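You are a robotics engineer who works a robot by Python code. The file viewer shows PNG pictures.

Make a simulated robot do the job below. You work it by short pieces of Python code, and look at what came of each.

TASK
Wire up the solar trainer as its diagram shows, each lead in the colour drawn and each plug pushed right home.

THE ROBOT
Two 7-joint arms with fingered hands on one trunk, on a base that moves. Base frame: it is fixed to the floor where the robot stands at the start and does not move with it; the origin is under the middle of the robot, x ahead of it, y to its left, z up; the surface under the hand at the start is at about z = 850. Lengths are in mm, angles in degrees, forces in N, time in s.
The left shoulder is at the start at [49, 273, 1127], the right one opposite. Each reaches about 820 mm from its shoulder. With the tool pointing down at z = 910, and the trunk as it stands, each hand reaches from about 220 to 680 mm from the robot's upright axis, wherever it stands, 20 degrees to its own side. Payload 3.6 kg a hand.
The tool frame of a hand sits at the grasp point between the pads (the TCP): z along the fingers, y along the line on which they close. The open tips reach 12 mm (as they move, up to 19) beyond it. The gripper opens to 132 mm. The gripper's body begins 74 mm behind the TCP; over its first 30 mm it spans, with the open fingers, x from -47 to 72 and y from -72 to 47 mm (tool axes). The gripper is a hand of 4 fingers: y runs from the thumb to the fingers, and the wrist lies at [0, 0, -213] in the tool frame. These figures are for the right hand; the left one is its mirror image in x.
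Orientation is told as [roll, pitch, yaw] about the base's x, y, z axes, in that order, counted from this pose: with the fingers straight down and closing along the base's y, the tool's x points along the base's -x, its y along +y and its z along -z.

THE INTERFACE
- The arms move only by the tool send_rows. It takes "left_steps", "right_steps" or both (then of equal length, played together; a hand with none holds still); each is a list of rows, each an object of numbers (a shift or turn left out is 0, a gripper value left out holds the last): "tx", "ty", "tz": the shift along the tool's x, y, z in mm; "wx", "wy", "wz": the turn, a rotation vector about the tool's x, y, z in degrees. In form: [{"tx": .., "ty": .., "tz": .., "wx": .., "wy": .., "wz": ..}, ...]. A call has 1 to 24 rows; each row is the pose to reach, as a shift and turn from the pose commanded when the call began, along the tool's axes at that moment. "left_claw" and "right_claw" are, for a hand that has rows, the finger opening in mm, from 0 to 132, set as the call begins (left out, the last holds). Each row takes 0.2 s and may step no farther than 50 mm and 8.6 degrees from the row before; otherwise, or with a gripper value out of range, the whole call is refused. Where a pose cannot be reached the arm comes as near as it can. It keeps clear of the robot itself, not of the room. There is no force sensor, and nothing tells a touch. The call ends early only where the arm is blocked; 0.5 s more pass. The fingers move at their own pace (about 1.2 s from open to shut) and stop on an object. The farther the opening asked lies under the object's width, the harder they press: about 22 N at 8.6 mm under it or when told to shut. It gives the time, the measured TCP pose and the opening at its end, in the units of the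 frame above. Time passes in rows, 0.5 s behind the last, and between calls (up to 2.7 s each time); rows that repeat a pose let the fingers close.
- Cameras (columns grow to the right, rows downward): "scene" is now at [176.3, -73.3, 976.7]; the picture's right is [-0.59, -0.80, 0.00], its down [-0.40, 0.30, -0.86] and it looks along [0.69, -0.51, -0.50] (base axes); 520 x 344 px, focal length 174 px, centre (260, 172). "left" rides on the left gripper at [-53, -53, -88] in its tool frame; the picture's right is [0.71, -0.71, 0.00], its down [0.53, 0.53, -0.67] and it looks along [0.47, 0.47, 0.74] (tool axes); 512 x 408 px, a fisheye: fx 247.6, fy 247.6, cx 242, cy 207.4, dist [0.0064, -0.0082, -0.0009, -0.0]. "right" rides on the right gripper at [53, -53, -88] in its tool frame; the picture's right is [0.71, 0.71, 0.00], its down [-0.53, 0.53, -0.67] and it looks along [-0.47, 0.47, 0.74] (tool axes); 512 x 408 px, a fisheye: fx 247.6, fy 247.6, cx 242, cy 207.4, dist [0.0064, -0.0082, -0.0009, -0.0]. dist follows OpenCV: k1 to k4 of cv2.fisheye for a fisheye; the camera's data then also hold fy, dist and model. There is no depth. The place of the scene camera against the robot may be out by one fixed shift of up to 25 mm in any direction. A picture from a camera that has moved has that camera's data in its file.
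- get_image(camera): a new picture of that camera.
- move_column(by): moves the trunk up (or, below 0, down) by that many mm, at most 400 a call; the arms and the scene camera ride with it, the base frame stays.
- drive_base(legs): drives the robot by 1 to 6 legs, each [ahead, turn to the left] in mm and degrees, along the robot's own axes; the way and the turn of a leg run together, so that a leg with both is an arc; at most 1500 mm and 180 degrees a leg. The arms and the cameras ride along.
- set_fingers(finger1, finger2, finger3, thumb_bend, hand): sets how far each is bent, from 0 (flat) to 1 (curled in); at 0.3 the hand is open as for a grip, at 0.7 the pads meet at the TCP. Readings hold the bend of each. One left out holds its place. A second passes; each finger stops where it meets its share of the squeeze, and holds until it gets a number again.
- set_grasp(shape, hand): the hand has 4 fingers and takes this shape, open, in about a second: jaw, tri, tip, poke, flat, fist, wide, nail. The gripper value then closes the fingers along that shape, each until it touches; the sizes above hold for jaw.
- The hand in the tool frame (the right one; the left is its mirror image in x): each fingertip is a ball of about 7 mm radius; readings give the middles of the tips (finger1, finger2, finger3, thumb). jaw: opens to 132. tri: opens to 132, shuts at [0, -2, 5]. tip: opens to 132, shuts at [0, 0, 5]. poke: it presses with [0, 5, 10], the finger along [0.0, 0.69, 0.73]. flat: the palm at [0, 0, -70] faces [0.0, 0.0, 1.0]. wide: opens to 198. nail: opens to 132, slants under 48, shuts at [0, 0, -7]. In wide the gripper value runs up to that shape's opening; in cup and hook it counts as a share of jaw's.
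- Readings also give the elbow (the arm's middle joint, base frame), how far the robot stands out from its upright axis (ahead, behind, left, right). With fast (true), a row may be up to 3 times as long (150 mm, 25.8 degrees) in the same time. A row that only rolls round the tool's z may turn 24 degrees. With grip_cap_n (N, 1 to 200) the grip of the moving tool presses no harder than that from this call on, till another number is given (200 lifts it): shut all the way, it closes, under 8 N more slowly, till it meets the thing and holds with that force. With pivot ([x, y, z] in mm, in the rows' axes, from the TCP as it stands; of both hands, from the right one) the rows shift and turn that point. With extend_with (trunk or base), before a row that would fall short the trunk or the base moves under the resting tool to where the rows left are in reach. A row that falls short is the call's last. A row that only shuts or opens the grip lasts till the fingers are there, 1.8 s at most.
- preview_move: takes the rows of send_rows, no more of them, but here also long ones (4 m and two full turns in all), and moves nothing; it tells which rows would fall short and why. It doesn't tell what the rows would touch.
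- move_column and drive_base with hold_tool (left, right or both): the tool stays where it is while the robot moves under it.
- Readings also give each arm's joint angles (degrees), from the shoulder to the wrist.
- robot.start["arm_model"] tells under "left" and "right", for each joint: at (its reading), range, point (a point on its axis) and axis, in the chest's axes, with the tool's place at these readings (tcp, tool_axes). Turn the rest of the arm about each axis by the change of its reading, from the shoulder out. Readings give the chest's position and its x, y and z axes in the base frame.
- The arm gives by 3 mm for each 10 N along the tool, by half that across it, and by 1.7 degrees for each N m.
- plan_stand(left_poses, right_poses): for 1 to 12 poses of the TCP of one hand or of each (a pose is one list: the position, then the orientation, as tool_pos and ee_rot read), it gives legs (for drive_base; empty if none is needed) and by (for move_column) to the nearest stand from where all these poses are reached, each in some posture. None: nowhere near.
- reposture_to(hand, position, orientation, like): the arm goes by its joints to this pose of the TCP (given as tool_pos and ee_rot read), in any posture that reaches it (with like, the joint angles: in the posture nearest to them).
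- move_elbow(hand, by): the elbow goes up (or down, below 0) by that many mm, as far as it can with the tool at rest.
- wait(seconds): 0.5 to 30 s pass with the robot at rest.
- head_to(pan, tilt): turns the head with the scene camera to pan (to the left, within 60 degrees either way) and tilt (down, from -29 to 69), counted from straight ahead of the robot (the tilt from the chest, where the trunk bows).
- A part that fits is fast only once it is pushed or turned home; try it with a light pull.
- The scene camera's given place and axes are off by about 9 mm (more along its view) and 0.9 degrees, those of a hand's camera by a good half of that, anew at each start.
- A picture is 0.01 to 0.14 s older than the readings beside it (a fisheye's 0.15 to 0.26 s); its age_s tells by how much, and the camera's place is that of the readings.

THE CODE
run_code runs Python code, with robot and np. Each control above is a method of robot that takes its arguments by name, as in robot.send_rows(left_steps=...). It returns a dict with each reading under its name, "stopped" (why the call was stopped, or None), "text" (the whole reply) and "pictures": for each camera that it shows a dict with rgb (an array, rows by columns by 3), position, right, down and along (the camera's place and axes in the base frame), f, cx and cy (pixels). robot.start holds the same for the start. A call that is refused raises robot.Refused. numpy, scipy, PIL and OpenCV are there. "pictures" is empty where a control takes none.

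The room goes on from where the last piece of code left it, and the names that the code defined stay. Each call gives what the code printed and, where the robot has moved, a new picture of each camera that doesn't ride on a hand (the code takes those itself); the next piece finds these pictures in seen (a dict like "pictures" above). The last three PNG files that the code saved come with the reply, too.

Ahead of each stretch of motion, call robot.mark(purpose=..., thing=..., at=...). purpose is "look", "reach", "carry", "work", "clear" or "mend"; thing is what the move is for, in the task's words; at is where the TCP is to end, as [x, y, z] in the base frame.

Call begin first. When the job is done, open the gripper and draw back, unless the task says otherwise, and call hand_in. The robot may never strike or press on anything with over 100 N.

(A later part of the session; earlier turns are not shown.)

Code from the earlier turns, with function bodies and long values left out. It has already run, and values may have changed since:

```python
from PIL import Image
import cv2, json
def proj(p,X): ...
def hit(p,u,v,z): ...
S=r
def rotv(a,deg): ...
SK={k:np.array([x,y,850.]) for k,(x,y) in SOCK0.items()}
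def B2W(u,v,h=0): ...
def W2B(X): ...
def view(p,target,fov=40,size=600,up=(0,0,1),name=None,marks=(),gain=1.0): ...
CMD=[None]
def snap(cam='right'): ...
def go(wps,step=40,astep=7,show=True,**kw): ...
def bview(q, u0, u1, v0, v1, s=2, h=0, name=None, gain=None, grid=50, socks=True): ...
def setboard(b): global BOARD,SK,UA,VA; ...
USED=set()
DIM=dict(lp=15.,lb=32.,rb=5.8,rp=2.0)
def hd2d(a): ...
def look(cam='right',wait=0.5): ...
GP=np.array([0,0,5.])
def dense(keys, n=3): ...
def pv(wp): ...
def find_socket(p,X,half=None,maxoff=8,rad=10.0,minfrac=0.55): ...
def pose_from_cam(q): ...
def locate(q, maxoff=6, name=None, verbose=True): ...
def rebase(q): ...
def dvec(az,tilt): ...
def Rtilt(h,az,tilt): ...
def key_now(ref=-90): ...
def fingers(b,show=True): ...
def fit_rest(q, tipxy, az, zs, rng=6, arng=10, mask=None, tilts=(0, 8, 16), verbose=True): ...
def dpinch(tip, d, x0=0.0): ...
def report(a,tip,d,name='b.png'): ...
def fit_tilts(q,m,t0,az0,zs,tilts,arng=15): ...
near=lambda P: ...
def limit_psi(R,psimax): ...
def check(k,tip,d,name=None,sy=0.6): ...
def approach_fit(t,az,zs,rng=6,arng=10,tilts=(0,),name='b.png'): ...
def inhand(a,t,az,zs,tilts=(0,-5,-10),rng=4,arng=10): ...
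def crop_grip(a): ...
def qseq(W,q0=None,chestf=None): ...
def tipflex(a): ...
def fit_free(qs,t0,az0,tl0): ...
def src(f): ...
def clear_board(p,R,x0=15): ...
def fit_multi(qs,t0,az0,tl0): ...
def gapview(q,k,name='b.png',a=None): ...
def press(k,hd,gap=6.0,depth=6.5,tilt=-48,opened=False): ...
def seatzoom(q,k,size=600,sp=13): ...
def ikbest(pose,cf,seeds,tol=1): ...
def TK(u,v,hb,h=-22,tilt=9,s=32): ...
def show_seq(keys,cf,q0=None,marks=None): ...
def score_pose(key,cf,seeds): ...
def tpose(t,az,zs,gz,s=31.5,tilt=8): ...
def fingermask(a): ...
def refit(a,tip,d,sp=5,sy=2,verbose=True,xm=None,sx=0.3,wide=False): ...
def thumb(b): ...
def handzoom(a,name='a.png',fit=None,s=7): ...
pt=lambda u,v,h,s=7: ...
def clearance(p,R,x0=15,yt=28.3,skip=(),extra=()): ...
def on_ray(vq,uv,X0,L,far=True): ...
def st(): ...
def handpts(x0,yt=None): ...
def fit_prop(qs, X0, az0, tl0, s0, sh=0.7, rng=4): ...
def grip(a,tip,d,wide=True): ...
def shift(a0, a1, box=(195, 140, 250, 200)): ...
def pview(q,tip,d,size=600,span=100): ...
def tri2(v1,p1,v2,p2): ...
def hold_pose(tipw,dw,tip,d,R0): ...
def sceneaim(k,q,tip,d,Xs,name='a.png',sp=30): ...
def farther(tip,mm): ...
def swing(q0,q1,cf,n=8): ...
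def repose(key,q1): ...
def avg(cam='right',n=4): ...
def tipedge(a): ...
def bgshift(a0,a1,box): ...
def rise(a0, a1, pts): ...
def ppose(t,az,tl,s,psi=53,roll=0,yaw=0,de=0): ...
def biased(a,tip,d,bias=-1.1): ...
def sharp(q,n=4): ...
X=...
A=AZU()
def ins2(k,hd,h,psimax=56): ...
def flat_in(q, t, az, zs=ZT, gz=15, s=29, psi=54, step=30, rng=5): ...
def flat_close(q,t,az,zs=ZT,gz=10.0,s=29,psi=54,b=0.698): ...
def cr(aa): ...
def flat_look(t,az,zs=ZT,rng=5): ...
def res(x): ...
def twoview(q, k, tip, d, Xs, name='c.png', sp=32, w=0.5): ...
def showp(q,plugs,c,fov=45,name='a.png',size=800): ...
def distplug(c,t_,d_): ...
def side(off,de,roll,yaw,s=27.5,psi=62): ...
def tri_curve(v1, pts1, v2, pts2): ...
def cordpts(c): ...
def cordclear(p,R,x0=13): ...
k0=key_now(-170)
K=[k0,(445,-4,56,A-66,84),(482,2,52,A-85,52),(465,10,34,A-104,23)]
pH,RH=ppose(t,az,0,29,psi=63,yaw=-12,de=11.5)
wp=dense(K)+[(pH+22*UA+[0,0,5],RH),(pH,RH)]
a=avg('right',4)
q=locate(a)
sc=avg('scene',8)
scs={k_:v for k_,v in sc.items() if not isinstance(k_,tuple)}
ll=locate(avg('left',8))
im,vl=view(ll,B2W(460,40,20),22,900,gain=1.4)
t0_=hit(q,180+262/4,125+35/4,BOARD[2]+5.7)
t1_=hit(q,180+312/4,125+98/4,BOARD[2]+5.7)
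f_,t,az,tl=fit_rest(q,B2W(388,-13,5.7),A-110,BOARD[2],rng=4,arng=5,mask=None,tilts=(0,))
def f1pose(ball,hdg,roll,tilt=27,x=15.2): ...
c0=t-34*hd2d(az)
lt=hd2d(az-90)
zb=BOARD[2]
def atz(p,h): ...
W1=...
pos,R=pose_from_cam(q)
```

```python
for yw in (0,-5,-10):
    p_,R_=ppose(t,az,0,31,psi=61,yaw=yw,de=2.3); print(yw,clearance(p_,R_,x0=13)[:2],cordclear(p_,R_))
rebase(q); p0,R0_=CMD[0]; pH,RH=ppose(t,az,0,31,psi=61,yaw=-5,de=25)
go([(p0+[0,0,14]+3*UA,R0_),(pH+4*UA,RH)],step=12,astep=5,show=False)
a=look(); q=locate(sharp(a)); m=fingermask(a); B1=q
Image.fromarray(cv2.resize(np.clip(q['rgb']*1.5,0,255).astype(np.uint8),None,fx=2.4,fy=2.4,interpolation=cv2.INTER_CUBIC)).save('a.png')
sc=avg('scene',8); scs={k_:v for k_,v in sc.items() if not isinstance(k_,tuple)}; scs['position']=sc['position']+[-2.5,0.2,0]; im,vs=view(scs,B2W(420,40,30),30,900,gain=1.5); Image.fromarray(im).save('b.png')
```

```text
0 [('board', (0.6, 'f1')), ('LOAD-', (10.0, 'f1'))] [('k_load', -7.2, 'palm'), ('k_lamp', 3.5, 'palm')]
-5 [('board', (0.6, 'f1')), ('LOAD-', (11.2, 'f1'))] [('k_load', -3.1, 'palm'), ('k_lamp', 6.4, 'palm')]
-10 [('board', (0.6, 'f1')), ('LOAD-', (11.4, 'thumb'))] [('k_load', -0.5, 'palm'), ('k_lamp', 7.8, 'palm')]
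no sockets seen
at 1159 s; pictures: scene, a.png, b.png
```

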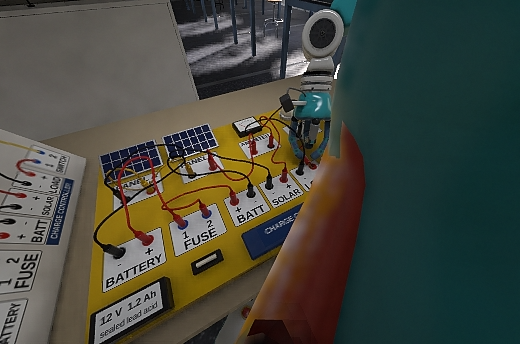

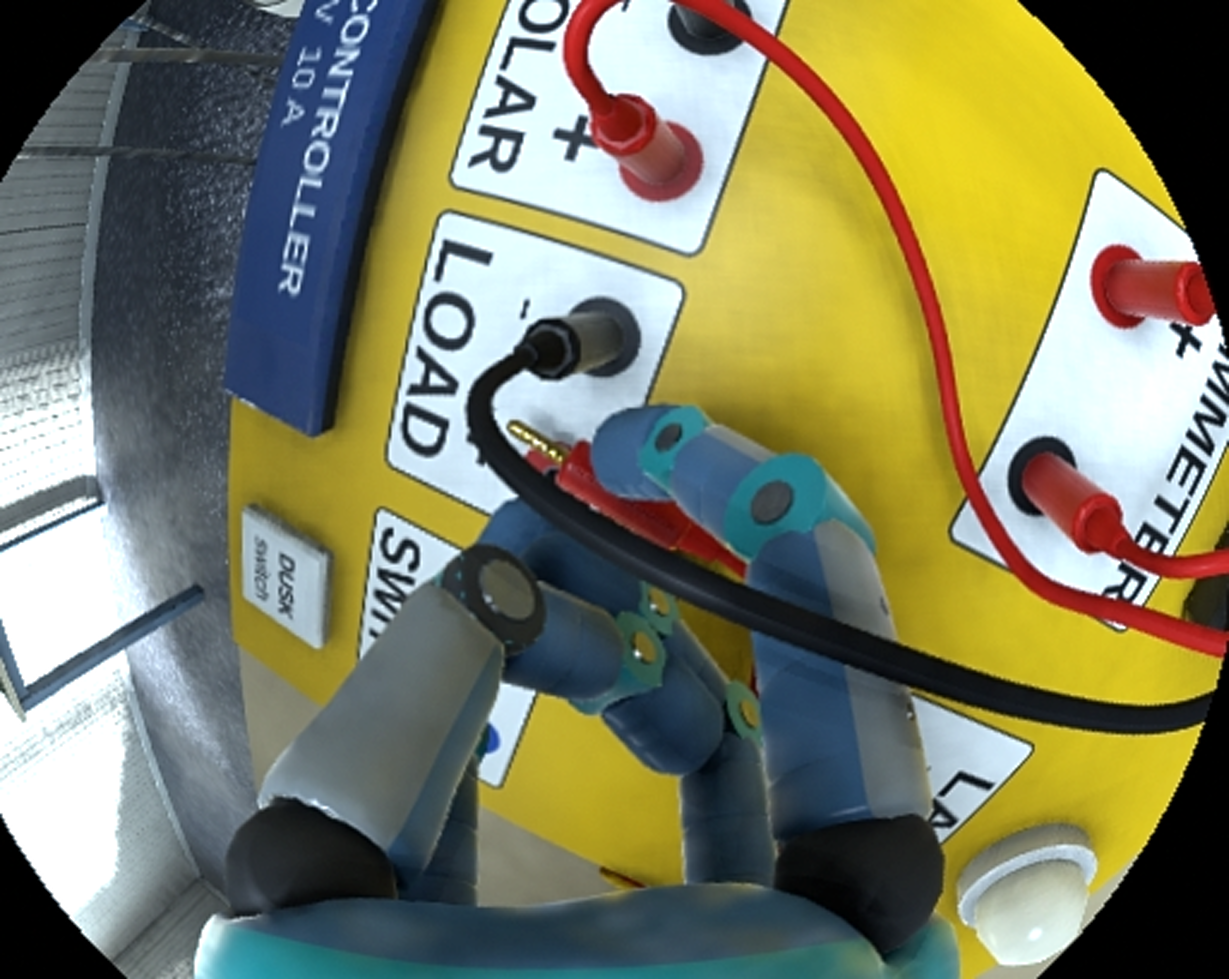

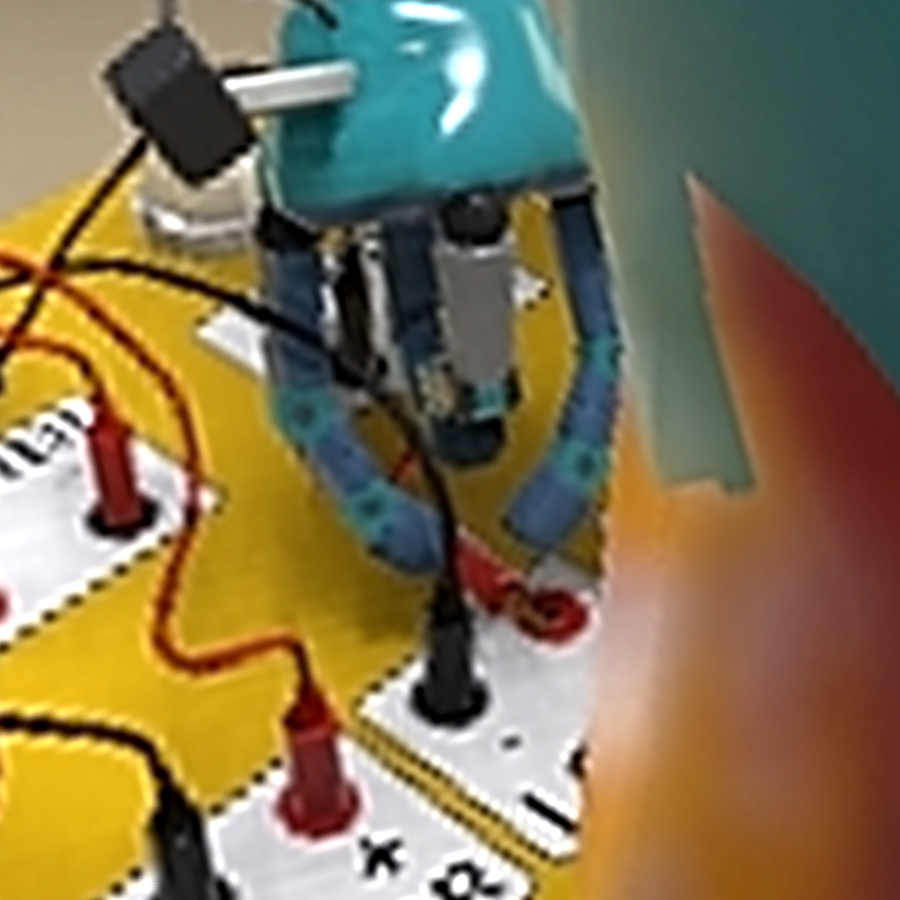

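```python
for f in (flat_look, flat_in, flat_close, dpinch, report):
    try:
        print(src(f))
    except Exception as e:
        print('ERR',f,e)
print(DIM, GP)
im=q['rgb']; Image.fromarray(cv2.resize(im,None,fx=2,fy=2,interpolation=cv2.INTER_CUBIC)).save('a.png')
Image.fromarray(cr(q)).save('b.png')
```

```text
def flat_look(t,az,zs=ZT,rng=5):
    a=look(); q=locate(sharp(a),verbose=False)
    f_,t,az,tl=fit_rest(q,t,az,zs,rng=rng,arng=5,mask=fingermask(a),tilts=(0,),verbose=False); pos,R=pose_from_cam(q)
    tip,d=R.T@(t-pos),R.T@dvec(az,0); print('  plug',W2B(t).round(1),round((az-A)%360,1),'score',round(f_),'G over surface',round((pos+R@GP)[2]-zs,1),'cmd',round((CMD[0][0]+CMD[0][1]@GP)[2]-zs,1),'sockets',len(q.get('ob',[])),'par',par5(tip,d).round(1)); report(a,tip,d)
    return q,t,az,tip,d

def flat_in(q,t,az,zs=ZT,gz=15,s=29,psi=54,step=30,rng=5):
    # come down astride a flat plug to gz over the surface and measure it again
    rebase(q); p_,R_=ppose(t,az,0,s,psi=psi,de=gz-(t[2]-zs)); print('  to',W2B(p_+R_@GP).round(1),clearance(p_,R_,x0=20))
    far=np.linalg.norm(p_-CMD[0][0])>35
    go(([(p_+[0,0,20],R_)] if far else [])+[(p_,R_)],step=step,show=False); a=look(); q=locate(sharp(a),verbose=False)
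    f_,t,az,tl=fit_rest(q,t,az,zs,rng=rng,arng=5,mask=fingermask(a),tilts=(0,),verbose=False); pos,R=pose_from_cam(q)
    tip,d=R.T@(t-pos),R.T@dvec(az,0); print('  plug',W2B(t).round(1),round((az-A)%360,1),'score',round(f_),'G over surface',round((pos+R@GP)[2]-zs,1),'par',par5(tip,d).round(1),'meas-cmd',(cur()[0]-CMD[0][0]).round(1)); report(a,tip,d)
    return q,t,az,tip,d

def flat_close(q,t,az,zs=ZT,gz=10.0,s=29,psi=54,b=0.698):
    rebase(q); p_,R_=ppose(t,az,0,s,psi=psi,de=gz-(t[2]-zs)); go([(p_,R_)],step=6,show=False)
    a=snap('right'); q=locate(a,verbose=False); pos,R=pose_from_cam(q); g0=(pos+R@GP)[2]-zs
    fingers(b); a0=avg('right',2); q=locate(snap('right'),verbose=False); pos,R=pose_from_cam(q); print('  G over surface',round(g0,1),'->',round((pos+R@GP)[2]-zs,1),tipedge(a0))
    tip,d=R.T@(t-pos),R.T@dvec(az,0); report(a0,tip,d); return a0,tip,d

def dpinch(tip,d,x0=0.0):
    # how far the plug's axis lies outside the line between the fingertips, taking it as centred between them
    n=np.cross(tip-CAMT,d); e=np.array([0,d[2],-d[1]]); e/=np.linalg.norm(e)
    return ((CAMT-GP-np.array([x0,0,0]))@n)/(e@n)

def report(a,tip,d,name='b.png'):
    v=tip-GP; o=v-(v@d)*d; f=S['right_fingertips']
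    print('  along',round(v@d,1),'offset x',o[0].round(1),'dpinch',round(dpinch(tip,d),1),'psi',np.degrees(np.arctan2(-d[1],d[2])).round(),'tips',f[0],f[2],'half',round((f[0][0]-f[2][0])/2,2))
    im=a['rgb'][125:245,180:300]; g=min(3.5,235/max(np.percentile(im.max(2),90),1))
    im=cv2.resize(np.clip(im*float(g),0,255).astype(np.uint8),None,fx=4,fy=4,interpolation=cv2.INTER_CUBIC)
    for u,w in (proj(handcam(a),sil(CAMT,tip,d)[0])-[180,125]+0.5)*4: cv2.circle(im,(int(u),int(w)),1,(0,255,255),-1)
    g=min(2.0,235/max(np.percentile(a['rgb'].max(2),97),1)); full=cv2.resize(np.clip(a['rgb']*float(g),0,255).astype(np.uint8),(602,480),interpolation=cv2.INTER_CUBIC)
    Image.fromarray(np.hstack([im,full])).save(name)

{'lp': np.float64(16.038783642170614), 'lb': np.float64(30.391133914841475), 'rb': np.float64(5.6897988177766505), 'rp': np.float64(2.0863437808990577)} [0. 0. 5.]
at 1159 s; pictures: a.png, b.png
```

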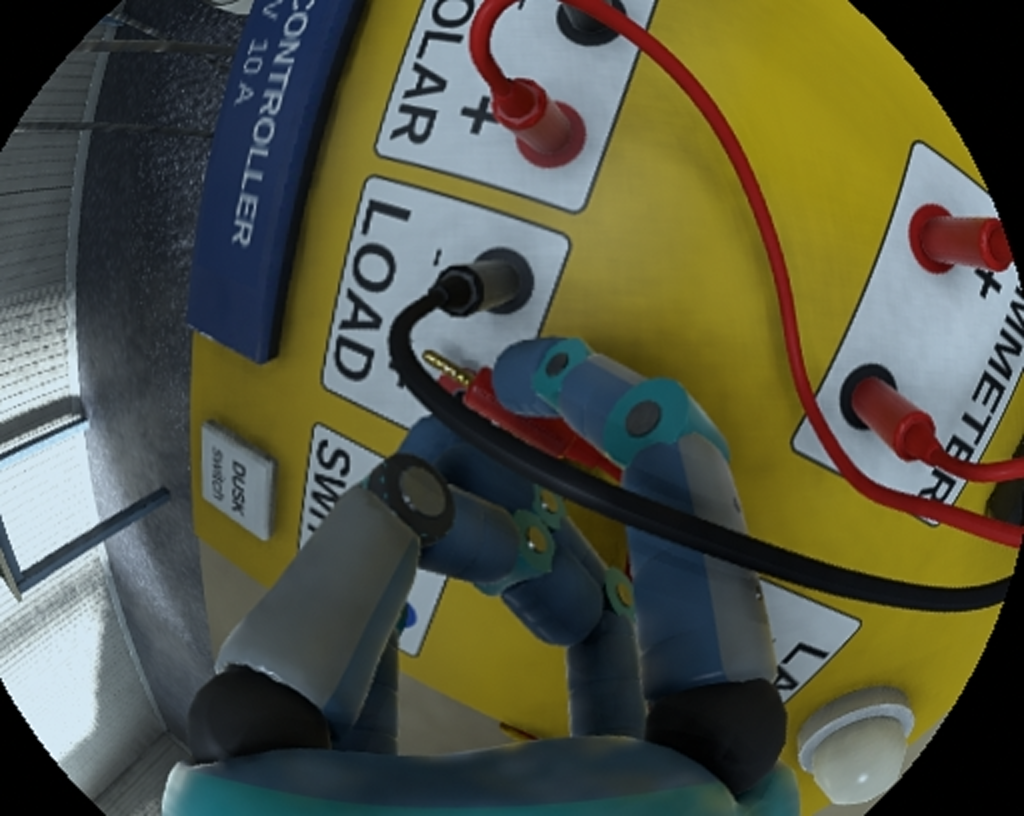

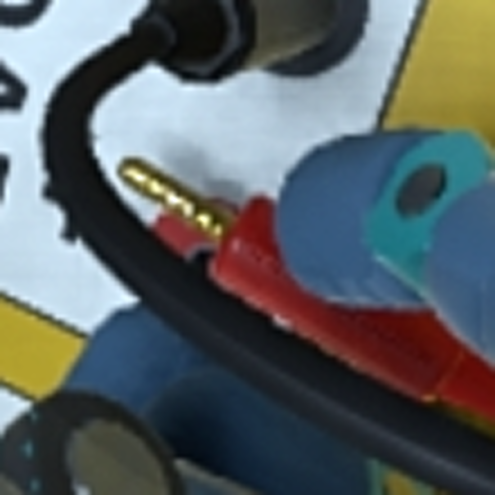

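```python
zs=BOARD[2]
a=look(wait=0); q=locate(sharp(a))
X=hit(q,(212,177),zs+5.7); print('tip guess',W2B(X).round(1))
f_,t,az,tl=fit_rest(q,X,A-97,zs,rng=4,arng=10,mask=fingermask(a),tilts=(-8,0,8))
print(W2B(t).round(1),az-A,tl,f_)
showp(q,[(t,az,tl)],t-25*dvec(az,tl),fov=40,name='a.png')
sc=snap('scene')
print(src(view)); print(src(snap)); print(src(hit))
showp(sc,[(t,az,tl)],t-25*dvec(az,tl),fov=25,name='b.png')
```

```text
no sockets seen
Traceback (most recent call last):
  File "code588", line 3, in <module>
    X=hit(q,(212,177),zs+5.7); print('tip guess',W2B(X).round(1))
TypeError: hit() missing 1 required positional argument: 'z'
at 1159 s; pictures: none, as the robot has not moved
```

```python
X=hit(q,212,177,zs+5.7); print('tip guess',W2B(X).round(1))
f_,t,az,tl=fit_rest(q,X,A-97,zs,rng=4,arng=10,mask=fingermask(a),tilts=(-8,0,8))
print(W2B(t).round(1),az-A,tl,f_)
showp(q,[(t,az,tl)],t-25*dvec(az,tl),fov=40,name='a.png')
sc=snap('scene')
showp(sc,[(t,az,tl)],t-25*dvec(az,tl),fov=25,name='b.png')
print(W2B(sc['position']).round(), W2B(q['position']).round())
```

```text
tip guess [405.7 -13.5   5.7]
  fit by tilt [(-8, 60.2), (0, 56.7), (8, 56.0)]
[402.6 -11.6  12.1] -103.9006539873896 -8 60.24338558902957
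[ 179. -184.  318.] [354.  37. 134.]
at 1159 s; pictures: a.png, b.png
```

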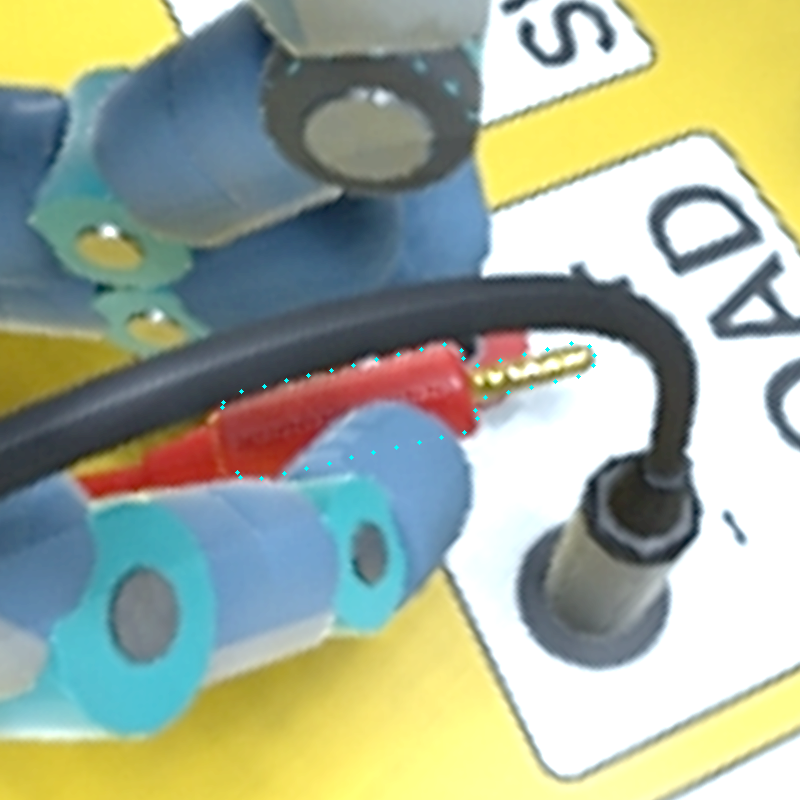

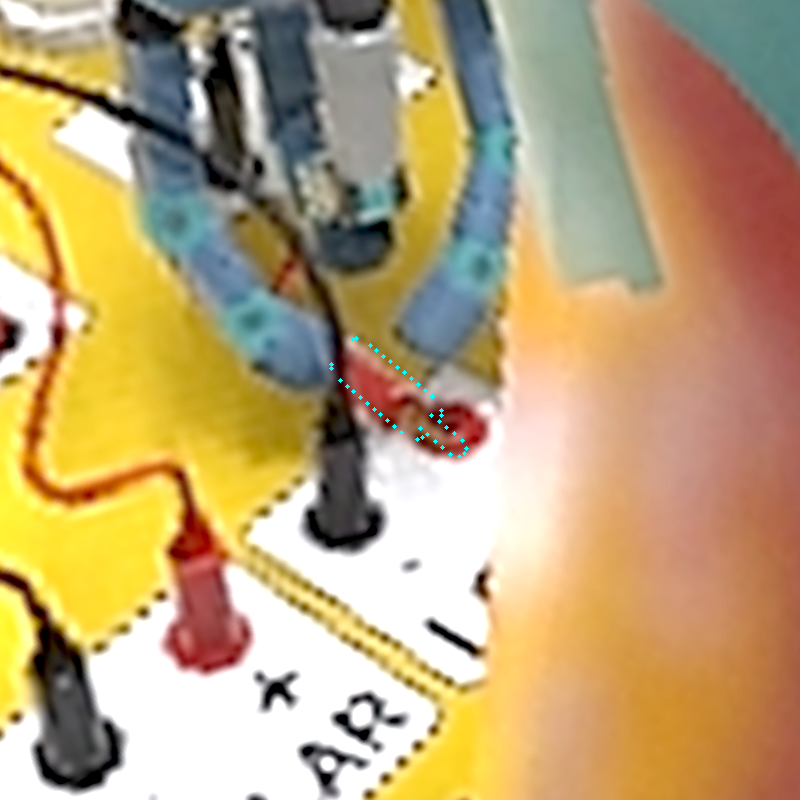

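```python
print([k for k in SK if k not in USED])
sc=avg('scene',8)
im,vq=view(sc,SK['LOAD+']+[0,0,10],22,800,gain=1.3)
for k in ('LOAD+','LOAD-','SOLAR+'):
  for th in np.radians(np.arange(0,360,20)):
    u,v=proj(vq,SK[k]+9.4*np.array([np.cos(th),np.sin(th),0])); cv2.circle(im,(int(round(u)),int(round(v))),2,(0,255,0),-1)
Image.fromarray(im).save('a.png')
im,vq=view(q,SK['LOAD+']+[0,0,0],50,800,gain=1.8)
for k in ('LOAD+','LOAD-','SOLAR+'):
  for th in np.radians(np.arange(0,360,20)):
    u,v=proj(vq,SK[k]+9.4*np.array([np.cos(th),np.sin(th),0])); cv2.circle(im,(int(round(u)),int(round(v))),2,(0,255,0),-1)
Image.fromarray(im).save('b.png')
```

```text
['LOAD+', 'SW1', 'SW2', 'L+']
at 1159 s; pictures: a.png, b.png
```

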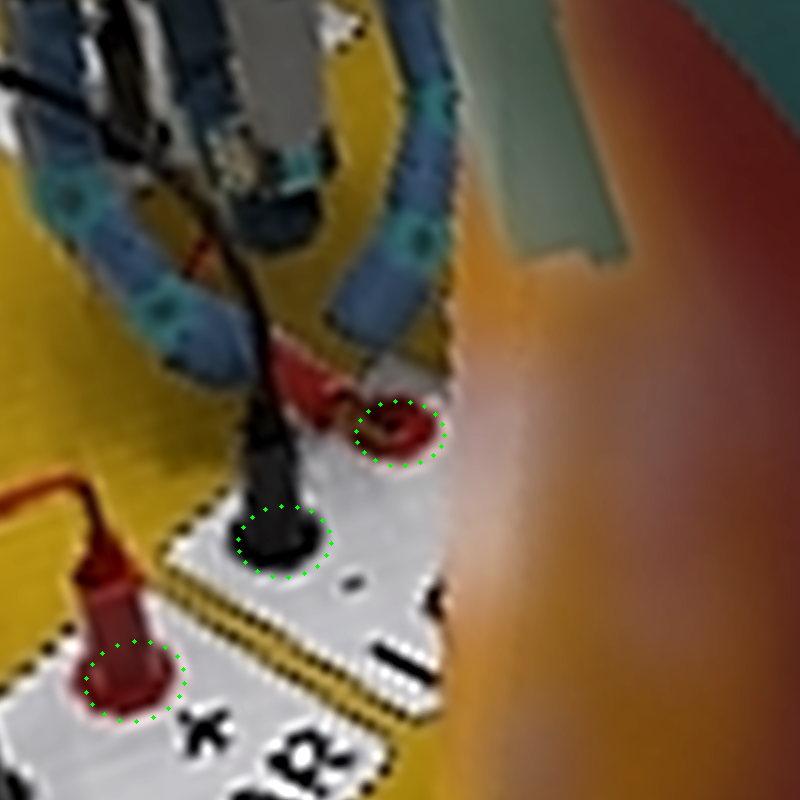

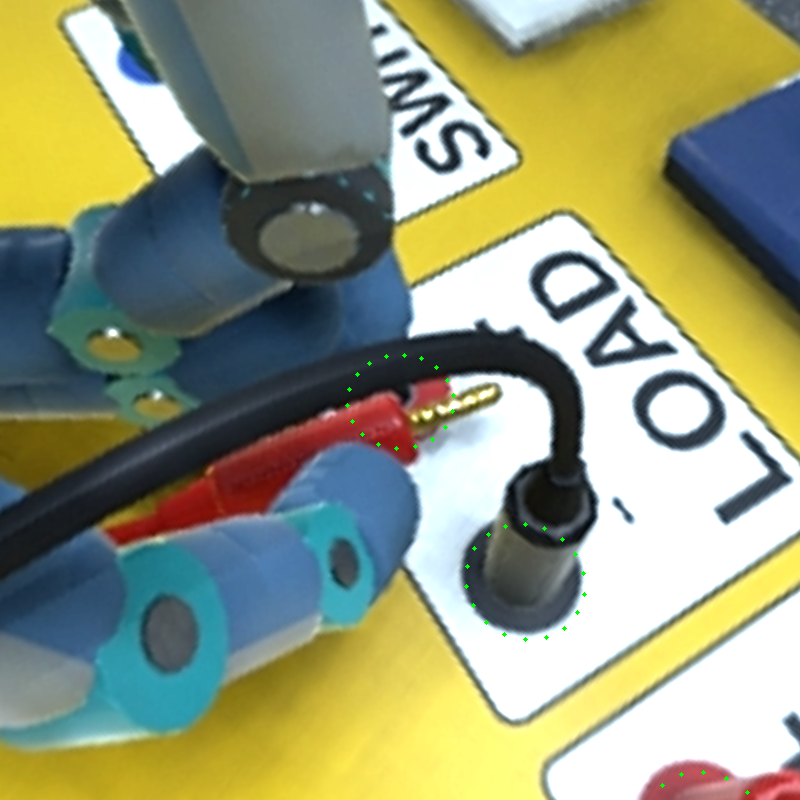

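```python
def aligned(sc,ks,maxoff=6):
    dls=[]
    for k in ks:
        f=find_socket(sc,SK[k],maxoff=maxoff,minfrac=0.45)
        if f is not None: dls.append(SK[k]-hit(sc,*f[0],BOARD[2])); print(k,dls[-1].round(1))
    o={k_:v for k_,v in sc.items() if not isinstance(k_,tuple)}
    if dls: o['position']=sc['position']+np.mean(dls,0)
    return o
sc2=aligned(sc,['LOAD+','LOAD-','SOLAR+'])
q2=aligned(q,['LOAD+','LOAD-','SOLAR+'])
m=fingermask(a)
for h0,tl0 in ((5.7,0),(12,-8),(16,-12),(16,0),(12,0)):
    X=hit(q2,212,177,zs+h0)
    t_,az_,tl_=fit_free([(q2,m,1.0),(sc2,None,0.7)],X,A-103,tl0)
showp(sc2,[(t_,az_,tl_)],t_-20*dvec(az_,tl_),fov=14,name='a.png')
im,vq=view(sc2,t_-20*dvec(az_,tl_),14,800,gain=1.6); Image.fromarray(im).save('b.png')
showp(q2,[(t_,az_,tl_)],t_-20*dvec(az_,tl_),fov=35,name='c.png')
```

```text
LOAD+ [-2.5  0.5  0. ]
LOAD- [-2.5  0.4  0. ]
SOLAR+ [-2.6  0.4  0. ]
LOAD- [0.5 1.2 0. ]
SOLAR+ [0.6 1.2 0. ]
  two-view: tip [402.3 -12.1  10. ] heading -103.8 tilt -8.1 axis over table at s=32 35.3 score 107.1
  two-view: tip [402.1 -12.   10.3] heading -103.6 tilt -7.6 axis over table at s=32 36.0 score 106.9
  two-view: tip [402.3 -12.   10.1] heading -105.6 tilt -12.2 axis over table at s=32 33.2 score 107.4
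  two-view: tip [402.3 -12.1  10.1] heading -106.4 tilt -13.9 axis over table at s=32 32.3 score 107.4
  two-view: tip [402.3 -12.   10.1] heading -106.8 tilt -14.7 axis over table at s=32 31.9 score 107.5
at 1159 s; pictures: a.png, b.png, c.png
```

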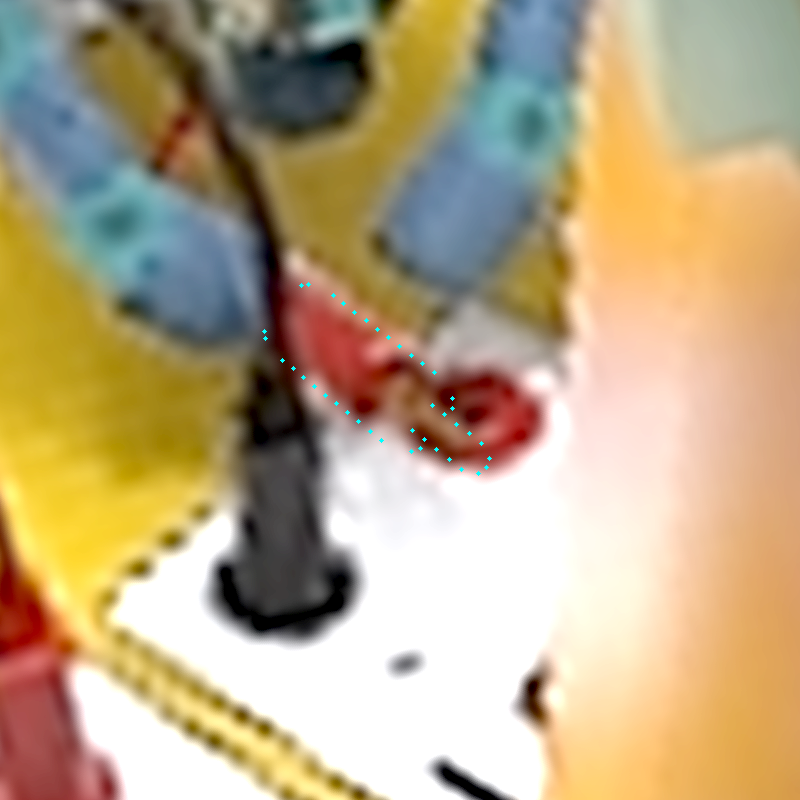

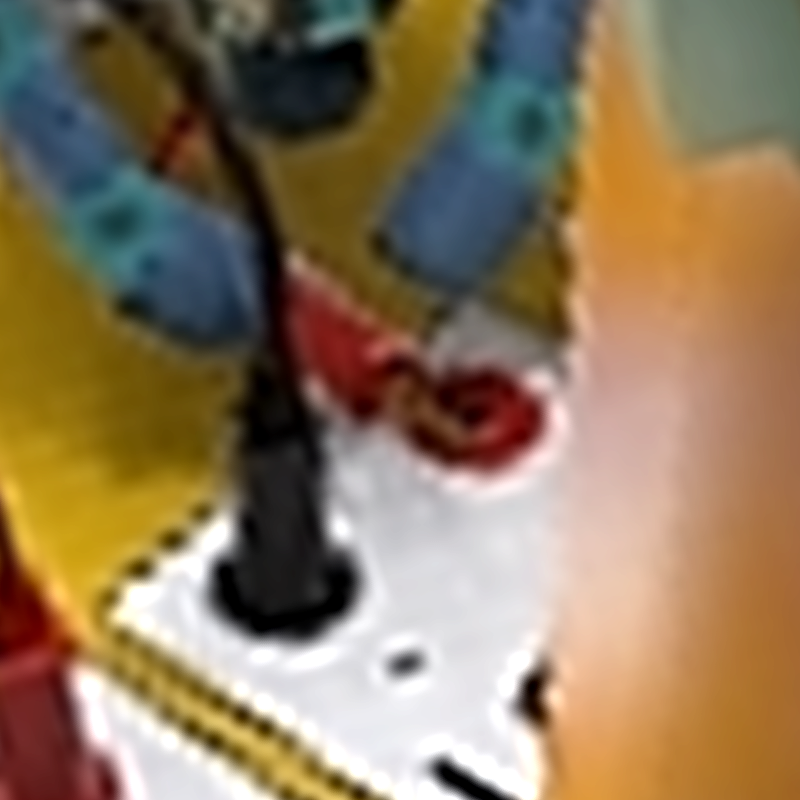

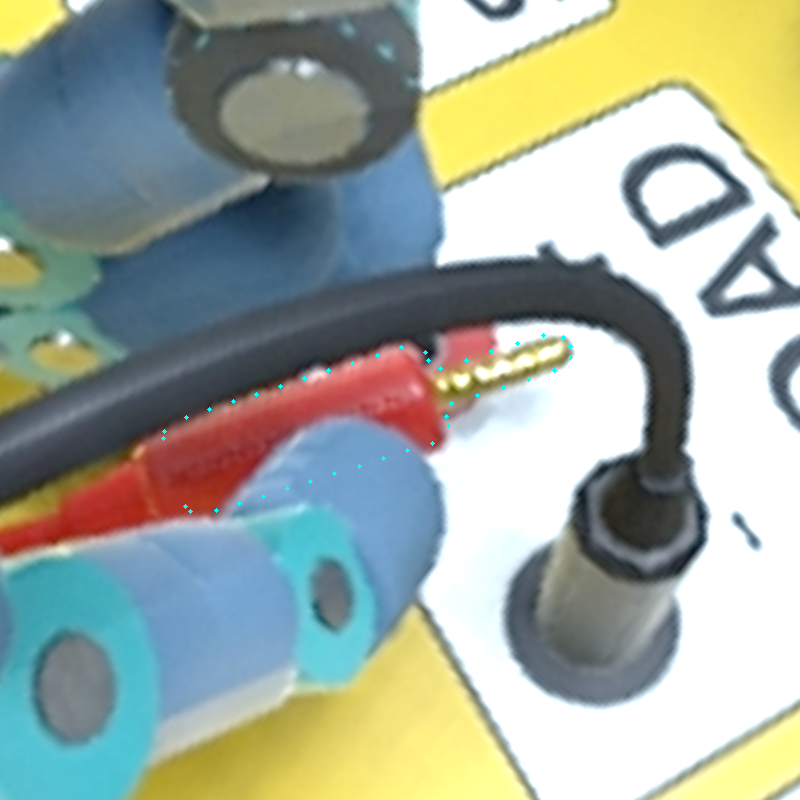

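```python
c_=t_-20*dvec(az_,tl_)
_,vs=view(sc2,c_,14,800); _,vh=view(q2,c_,35,800)
Pt=tri2(vs,(464,440),vh,(566,349)); Pf=tri2(vs,(402,388),vh,(430,391))
print(W2B(Pt).round(1),W2B(Pf).round(1),np.linalg.norm(Pt-Pf).round(1))
for P in (Pt,Pf): print(proj(vs,P).round(),proj(vh,P).round())
d=(Pt-Pf)/np.linalg.norm(Pt-Pf); print('heading',np.degrees(np.arctan2(d[1],d[0]))-A,'tilt',-np.degrees(np.arcsin(d[2])))
print(key_now(), S['right_fingertips'])
lf=snap('left'); print(W2B(lf['position']).round())
im,vq=view(avg('left',6),c_,16,800,gain=1.6,name='a.png')
```

```text
[400.8  -9.9  14.2] [405.3   4.3  10.6] 15.3
[462. 441.] [566. 347.]
[400. 390.] [429. 388.]
heading 252.66659462660343 tilt -13.596319225730198
[np.float64(403.7848851102472), np.float64(14.637702987303038), np.float64(30.689798817776705), np.float64(-224.7480559937407), np.float64(16.000000000000004)] [[13.5, 0.4, 4.8], [0.3, -6.3, -21.3], [-13.1, 0.0, 5.1], [0.3, 23.0, -38.2]]
[-28.  98. 637.]
at 1159 s; pictures: a.png
```

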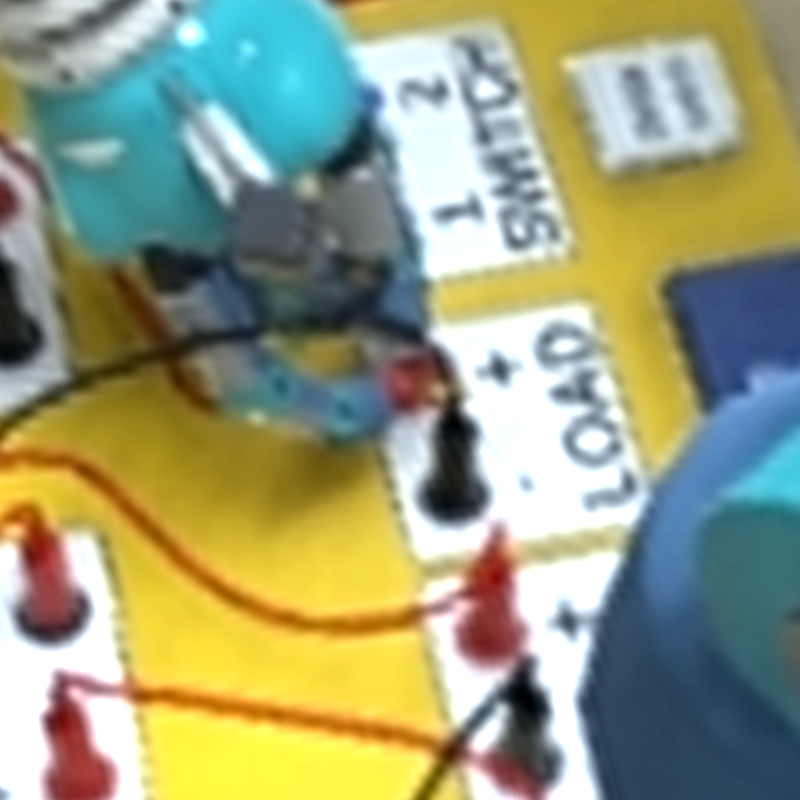

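```python
lf=avg('left',6)
im,vl=view(lf,B2W(450,60,10),24,900,gain=1.6,name='a.png')
im,vs2=view(sc2,B2W(430,50,10),30,900,gain=1.6,name='b.png')
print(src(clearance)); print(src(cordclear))
t=Pt.copy(); az=A-107.3; tl=-10.7
for ht in (34,38,42):
    for yaw in (0,-6,-12):
        p_,R_=ppose(t,az,tl,28,psi=90-ht-tl,yaw=yaw)
        print(ht,yaw,W2B(p_+R_@GP).round(1),clearance(p_,R_,x0=20),cordclear(p_,R_))
```

```text
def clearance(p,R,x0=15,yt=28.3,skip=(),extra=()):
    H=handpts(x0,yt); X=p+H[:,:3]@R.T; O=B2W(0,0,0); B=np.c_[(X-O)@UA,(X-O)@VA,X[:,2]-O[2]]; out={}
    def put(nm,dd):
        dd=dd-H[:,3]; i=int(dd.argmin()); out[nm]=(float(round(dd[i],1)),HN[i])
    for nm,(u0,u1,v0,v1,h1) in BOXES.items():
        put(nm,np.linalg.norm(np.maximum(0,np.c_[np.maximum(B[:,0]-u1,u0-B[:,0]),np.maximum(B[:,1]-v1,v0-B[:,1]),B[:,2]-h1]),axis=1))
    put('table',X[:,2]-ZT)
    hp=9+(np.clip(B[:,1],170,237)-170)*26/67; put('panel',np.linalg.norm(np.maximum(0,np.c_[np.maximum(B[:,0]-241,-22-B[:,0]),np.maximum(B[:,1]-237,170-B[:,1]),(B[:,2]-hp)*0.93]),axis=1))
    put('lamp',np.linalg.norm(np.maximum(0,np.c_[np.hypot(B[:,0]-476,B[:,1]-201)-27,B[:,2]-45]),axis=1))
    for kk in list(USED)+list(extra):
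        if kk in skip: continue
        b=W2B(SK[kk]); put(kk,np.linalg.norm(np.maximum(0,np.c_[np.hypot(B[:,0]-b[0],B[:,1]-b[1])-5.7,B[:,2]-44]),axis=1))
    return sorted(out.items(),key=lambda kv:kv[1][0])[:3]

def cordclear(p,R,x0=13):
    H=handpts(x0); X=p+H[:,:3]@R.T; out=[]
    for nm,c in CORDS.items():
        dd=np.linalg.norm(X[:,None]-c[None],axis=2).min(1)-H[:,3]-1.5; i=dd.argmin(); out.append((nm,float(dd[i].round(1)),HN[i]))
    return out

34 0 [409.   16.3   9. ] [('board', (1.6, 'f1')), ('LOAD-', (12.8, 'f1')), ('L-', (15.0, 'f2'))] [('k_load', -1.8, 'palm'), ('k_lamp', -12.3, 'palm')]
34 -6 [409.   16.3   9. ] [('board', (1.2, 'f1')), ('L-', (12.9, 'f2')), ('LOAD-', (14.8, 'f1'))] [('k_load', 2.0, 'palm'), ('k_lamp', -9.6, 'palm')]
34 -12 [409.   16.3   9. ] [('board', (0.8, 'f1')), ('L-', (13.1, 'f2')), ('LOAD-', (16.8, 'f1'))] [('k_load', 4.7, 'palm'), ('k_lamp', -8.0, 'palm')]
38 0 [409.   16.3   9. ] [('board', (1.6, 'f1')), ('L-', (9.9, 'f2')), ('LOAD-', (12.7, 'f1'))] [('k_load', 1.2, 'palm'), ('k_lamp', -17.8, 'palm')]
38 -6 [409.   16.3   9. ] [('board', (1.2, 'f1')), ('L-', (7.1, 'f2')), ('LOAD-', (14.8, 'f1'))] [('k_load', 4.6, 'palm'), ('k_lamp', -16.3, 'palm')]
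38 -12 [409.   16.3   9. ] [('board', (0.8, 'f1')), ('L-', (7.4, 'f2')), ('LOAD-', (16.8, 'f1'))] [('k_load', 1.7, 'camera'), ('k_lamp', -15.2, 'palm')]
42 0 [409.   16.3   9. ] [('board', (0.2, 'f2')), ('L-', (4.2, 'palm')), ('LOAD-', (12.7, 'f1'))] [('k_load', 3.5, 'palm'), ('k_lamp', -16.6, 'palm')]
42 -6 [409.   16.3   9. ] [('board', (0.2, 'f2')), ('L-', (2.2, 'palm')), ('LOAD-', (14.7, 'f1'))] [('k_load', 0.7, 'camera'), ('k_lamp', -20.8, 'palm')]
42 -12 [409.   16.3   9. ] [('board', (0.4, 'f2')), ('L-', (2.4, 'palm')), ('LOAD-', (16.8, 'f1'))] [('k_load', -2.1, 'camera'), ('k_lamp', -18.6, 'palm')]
at 1159 s; pictures: a.png, b.png
```

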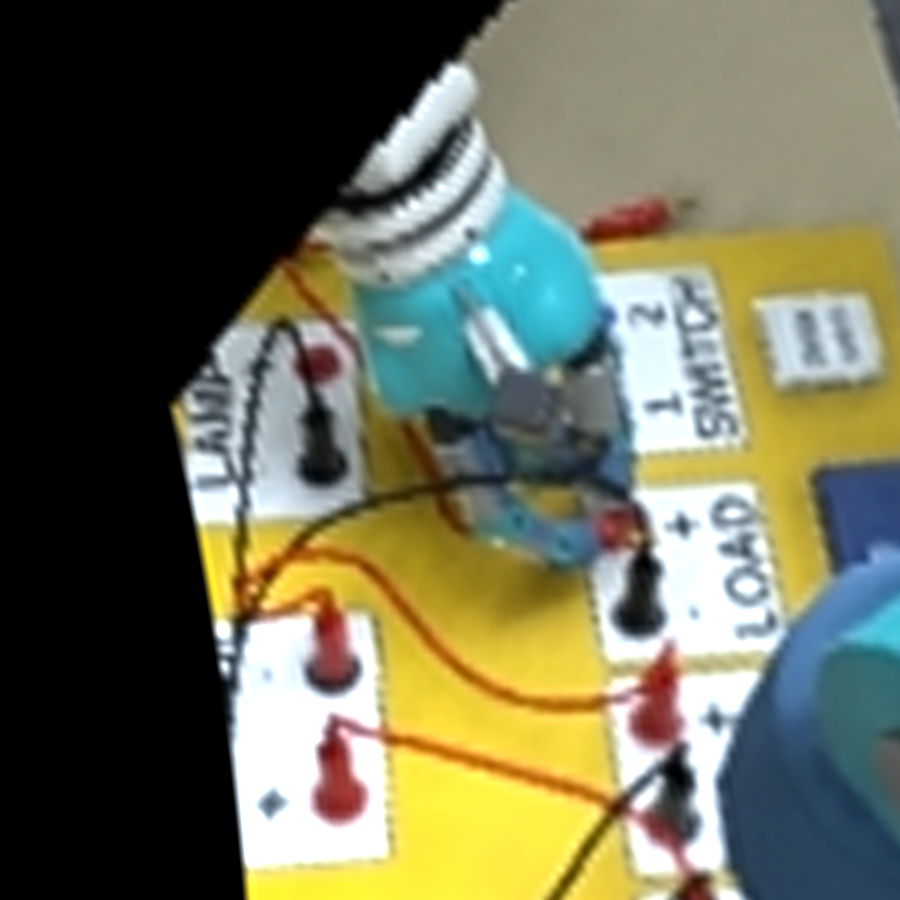

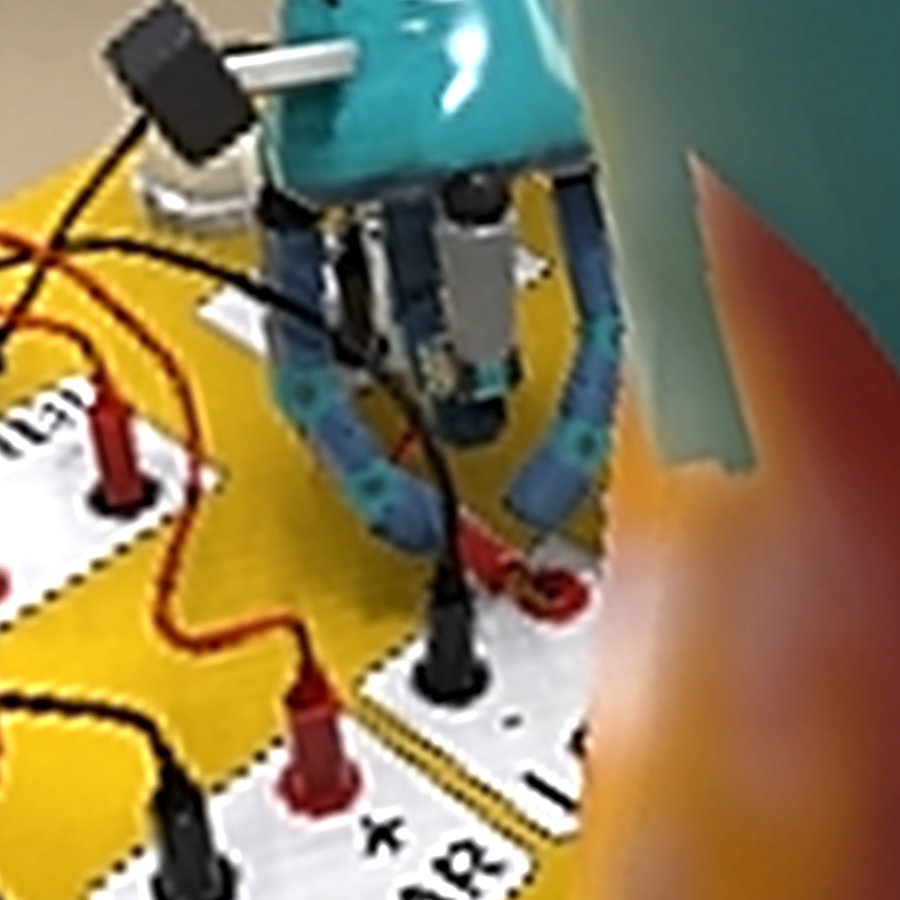

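```python
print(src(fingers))
q2['raw']=q['raw']; q2['cam']='right'
p_,R_=ppose(t,az,tl,28,psi=63.5,yaw=-5)
robot.mark(purpose='mend',thing='fifth red lead, first plug',at=[float(x) for x in p_])
fingers(0.645)
rebase(q2)
wp=[(p_+[0,0,13],R_)]
print(pv(wp))
go(wp,step=12,astep=5)
a=look(); q=aligned(sharp(a),['LOAD+','LOAD-','SOLAR+']); sc2=aligned(avg('scene',8),['LOAD+','LOAD-','SOLAR+'])
c_=t-20*dvec(az,tl)
ims,vs=view(sc2,c_,14,800,gain=1.6,name='a.png'); imh,vh=view(q,c_,35,800,gain=1.9,name='b.png')
for P in (t,t-16*dvec(az,tl)): print(proj(vs,P).round(),proj(vh,P).round())
```

```text
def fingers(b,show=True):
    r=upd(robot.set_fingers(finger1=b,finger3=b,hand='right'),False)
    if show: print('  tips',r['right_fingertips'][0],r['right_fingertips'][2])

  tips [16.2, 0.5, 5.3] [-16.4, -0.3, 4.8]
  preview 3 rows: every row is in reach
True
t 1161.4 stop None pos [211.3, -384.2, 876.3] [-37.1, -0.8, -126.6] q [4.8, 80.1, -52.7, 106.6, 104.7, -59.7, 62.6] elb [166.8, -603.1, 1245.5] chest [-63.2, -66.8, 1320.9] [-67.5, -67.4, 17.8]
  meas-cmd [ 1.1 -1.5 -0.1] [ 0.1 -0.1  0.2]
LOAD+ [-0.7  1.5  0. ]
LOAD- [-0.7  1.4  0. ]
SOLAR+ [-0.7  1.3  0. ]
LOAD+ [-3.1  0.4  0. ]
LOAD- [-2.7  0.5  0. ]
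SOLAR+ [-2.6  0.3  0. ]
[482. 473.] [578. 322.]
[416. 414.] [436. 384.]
at 1162 s; pictures: scene, a.png, b.png
```

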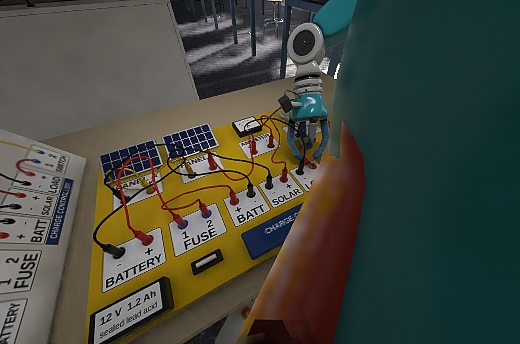

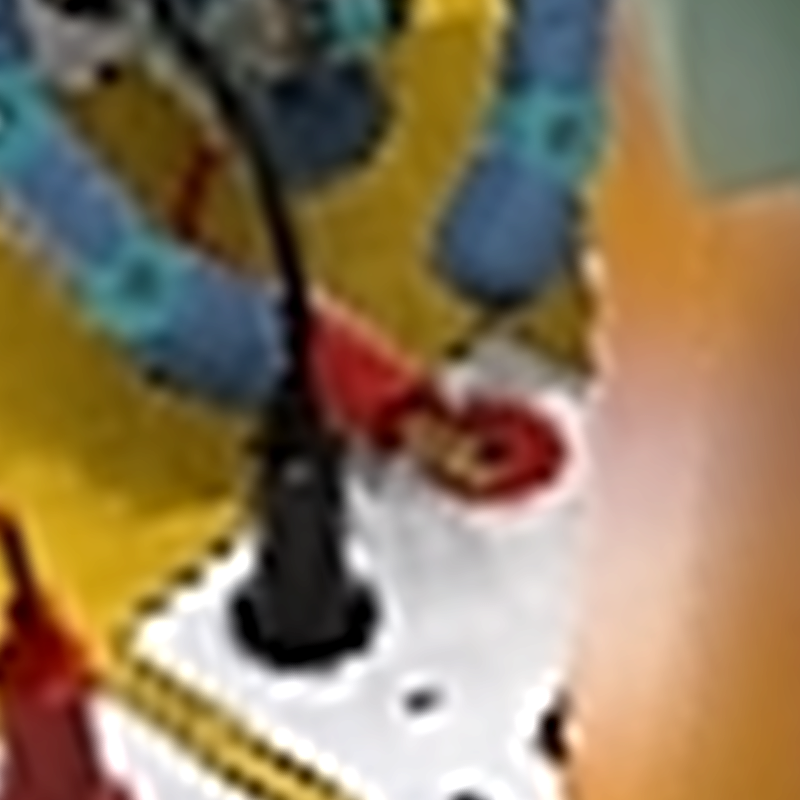

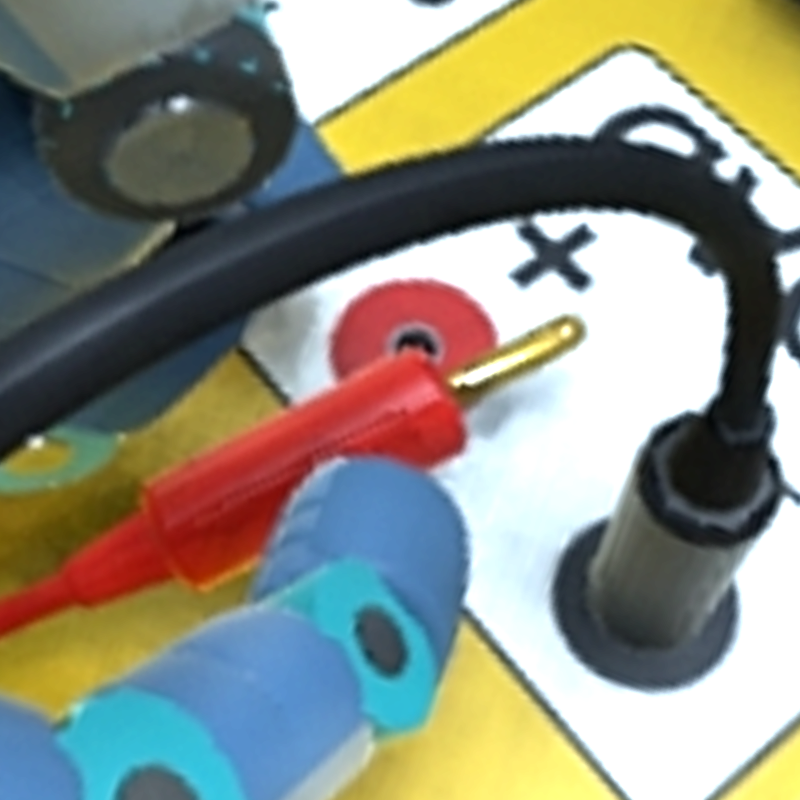

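```python
Pt=tri2(vs,(480,472),vh,(580,324)); Pf=tri2(vs,(412,420),vh,(433,399))
print(W2B(Pt).round(1),W2B(Pf).round(1),np.linalg.norm(Pt-Pf).round(1))
m=fingermask(a)
f_,t1,az1,tl1=fit_rest(q,Pt,A-106,zs,rng=2,arng=5,mask=m,tilts=(-14,-12,-10,-8,-6,-4))
print(W2B(t1).round(1),az1-A,tl1)
t2,az2,tl2=fit_free([(q,m,1.0),(sc2,None,0.3)],Pt,A-106,-10)
showp(q,[(t1,az1,tl1)],c_,fov=35,name='a.png'); showp(sc2,[(t1,az1,tl1)],c_,fov=14,name='b.png')
```

```text
[400.5  -9.8  14.5] [405.2   5.7   9.7] 16.9
  fit by tilt [(-14, 56.1), (-12, 56.8), (-10, 56.1), (-8, 55.7), (-6, 54.0), (-4, 53.5)]
[399.9 -10.1  15.2] -104.16707865454896 -12
  two-view: tip [399.5  -8.9  16.3] heading -101.5 tilt -5.8 axis over table at s=32 43.0 score 76.3
at 1162 s; pictures: a.png, b.png
```

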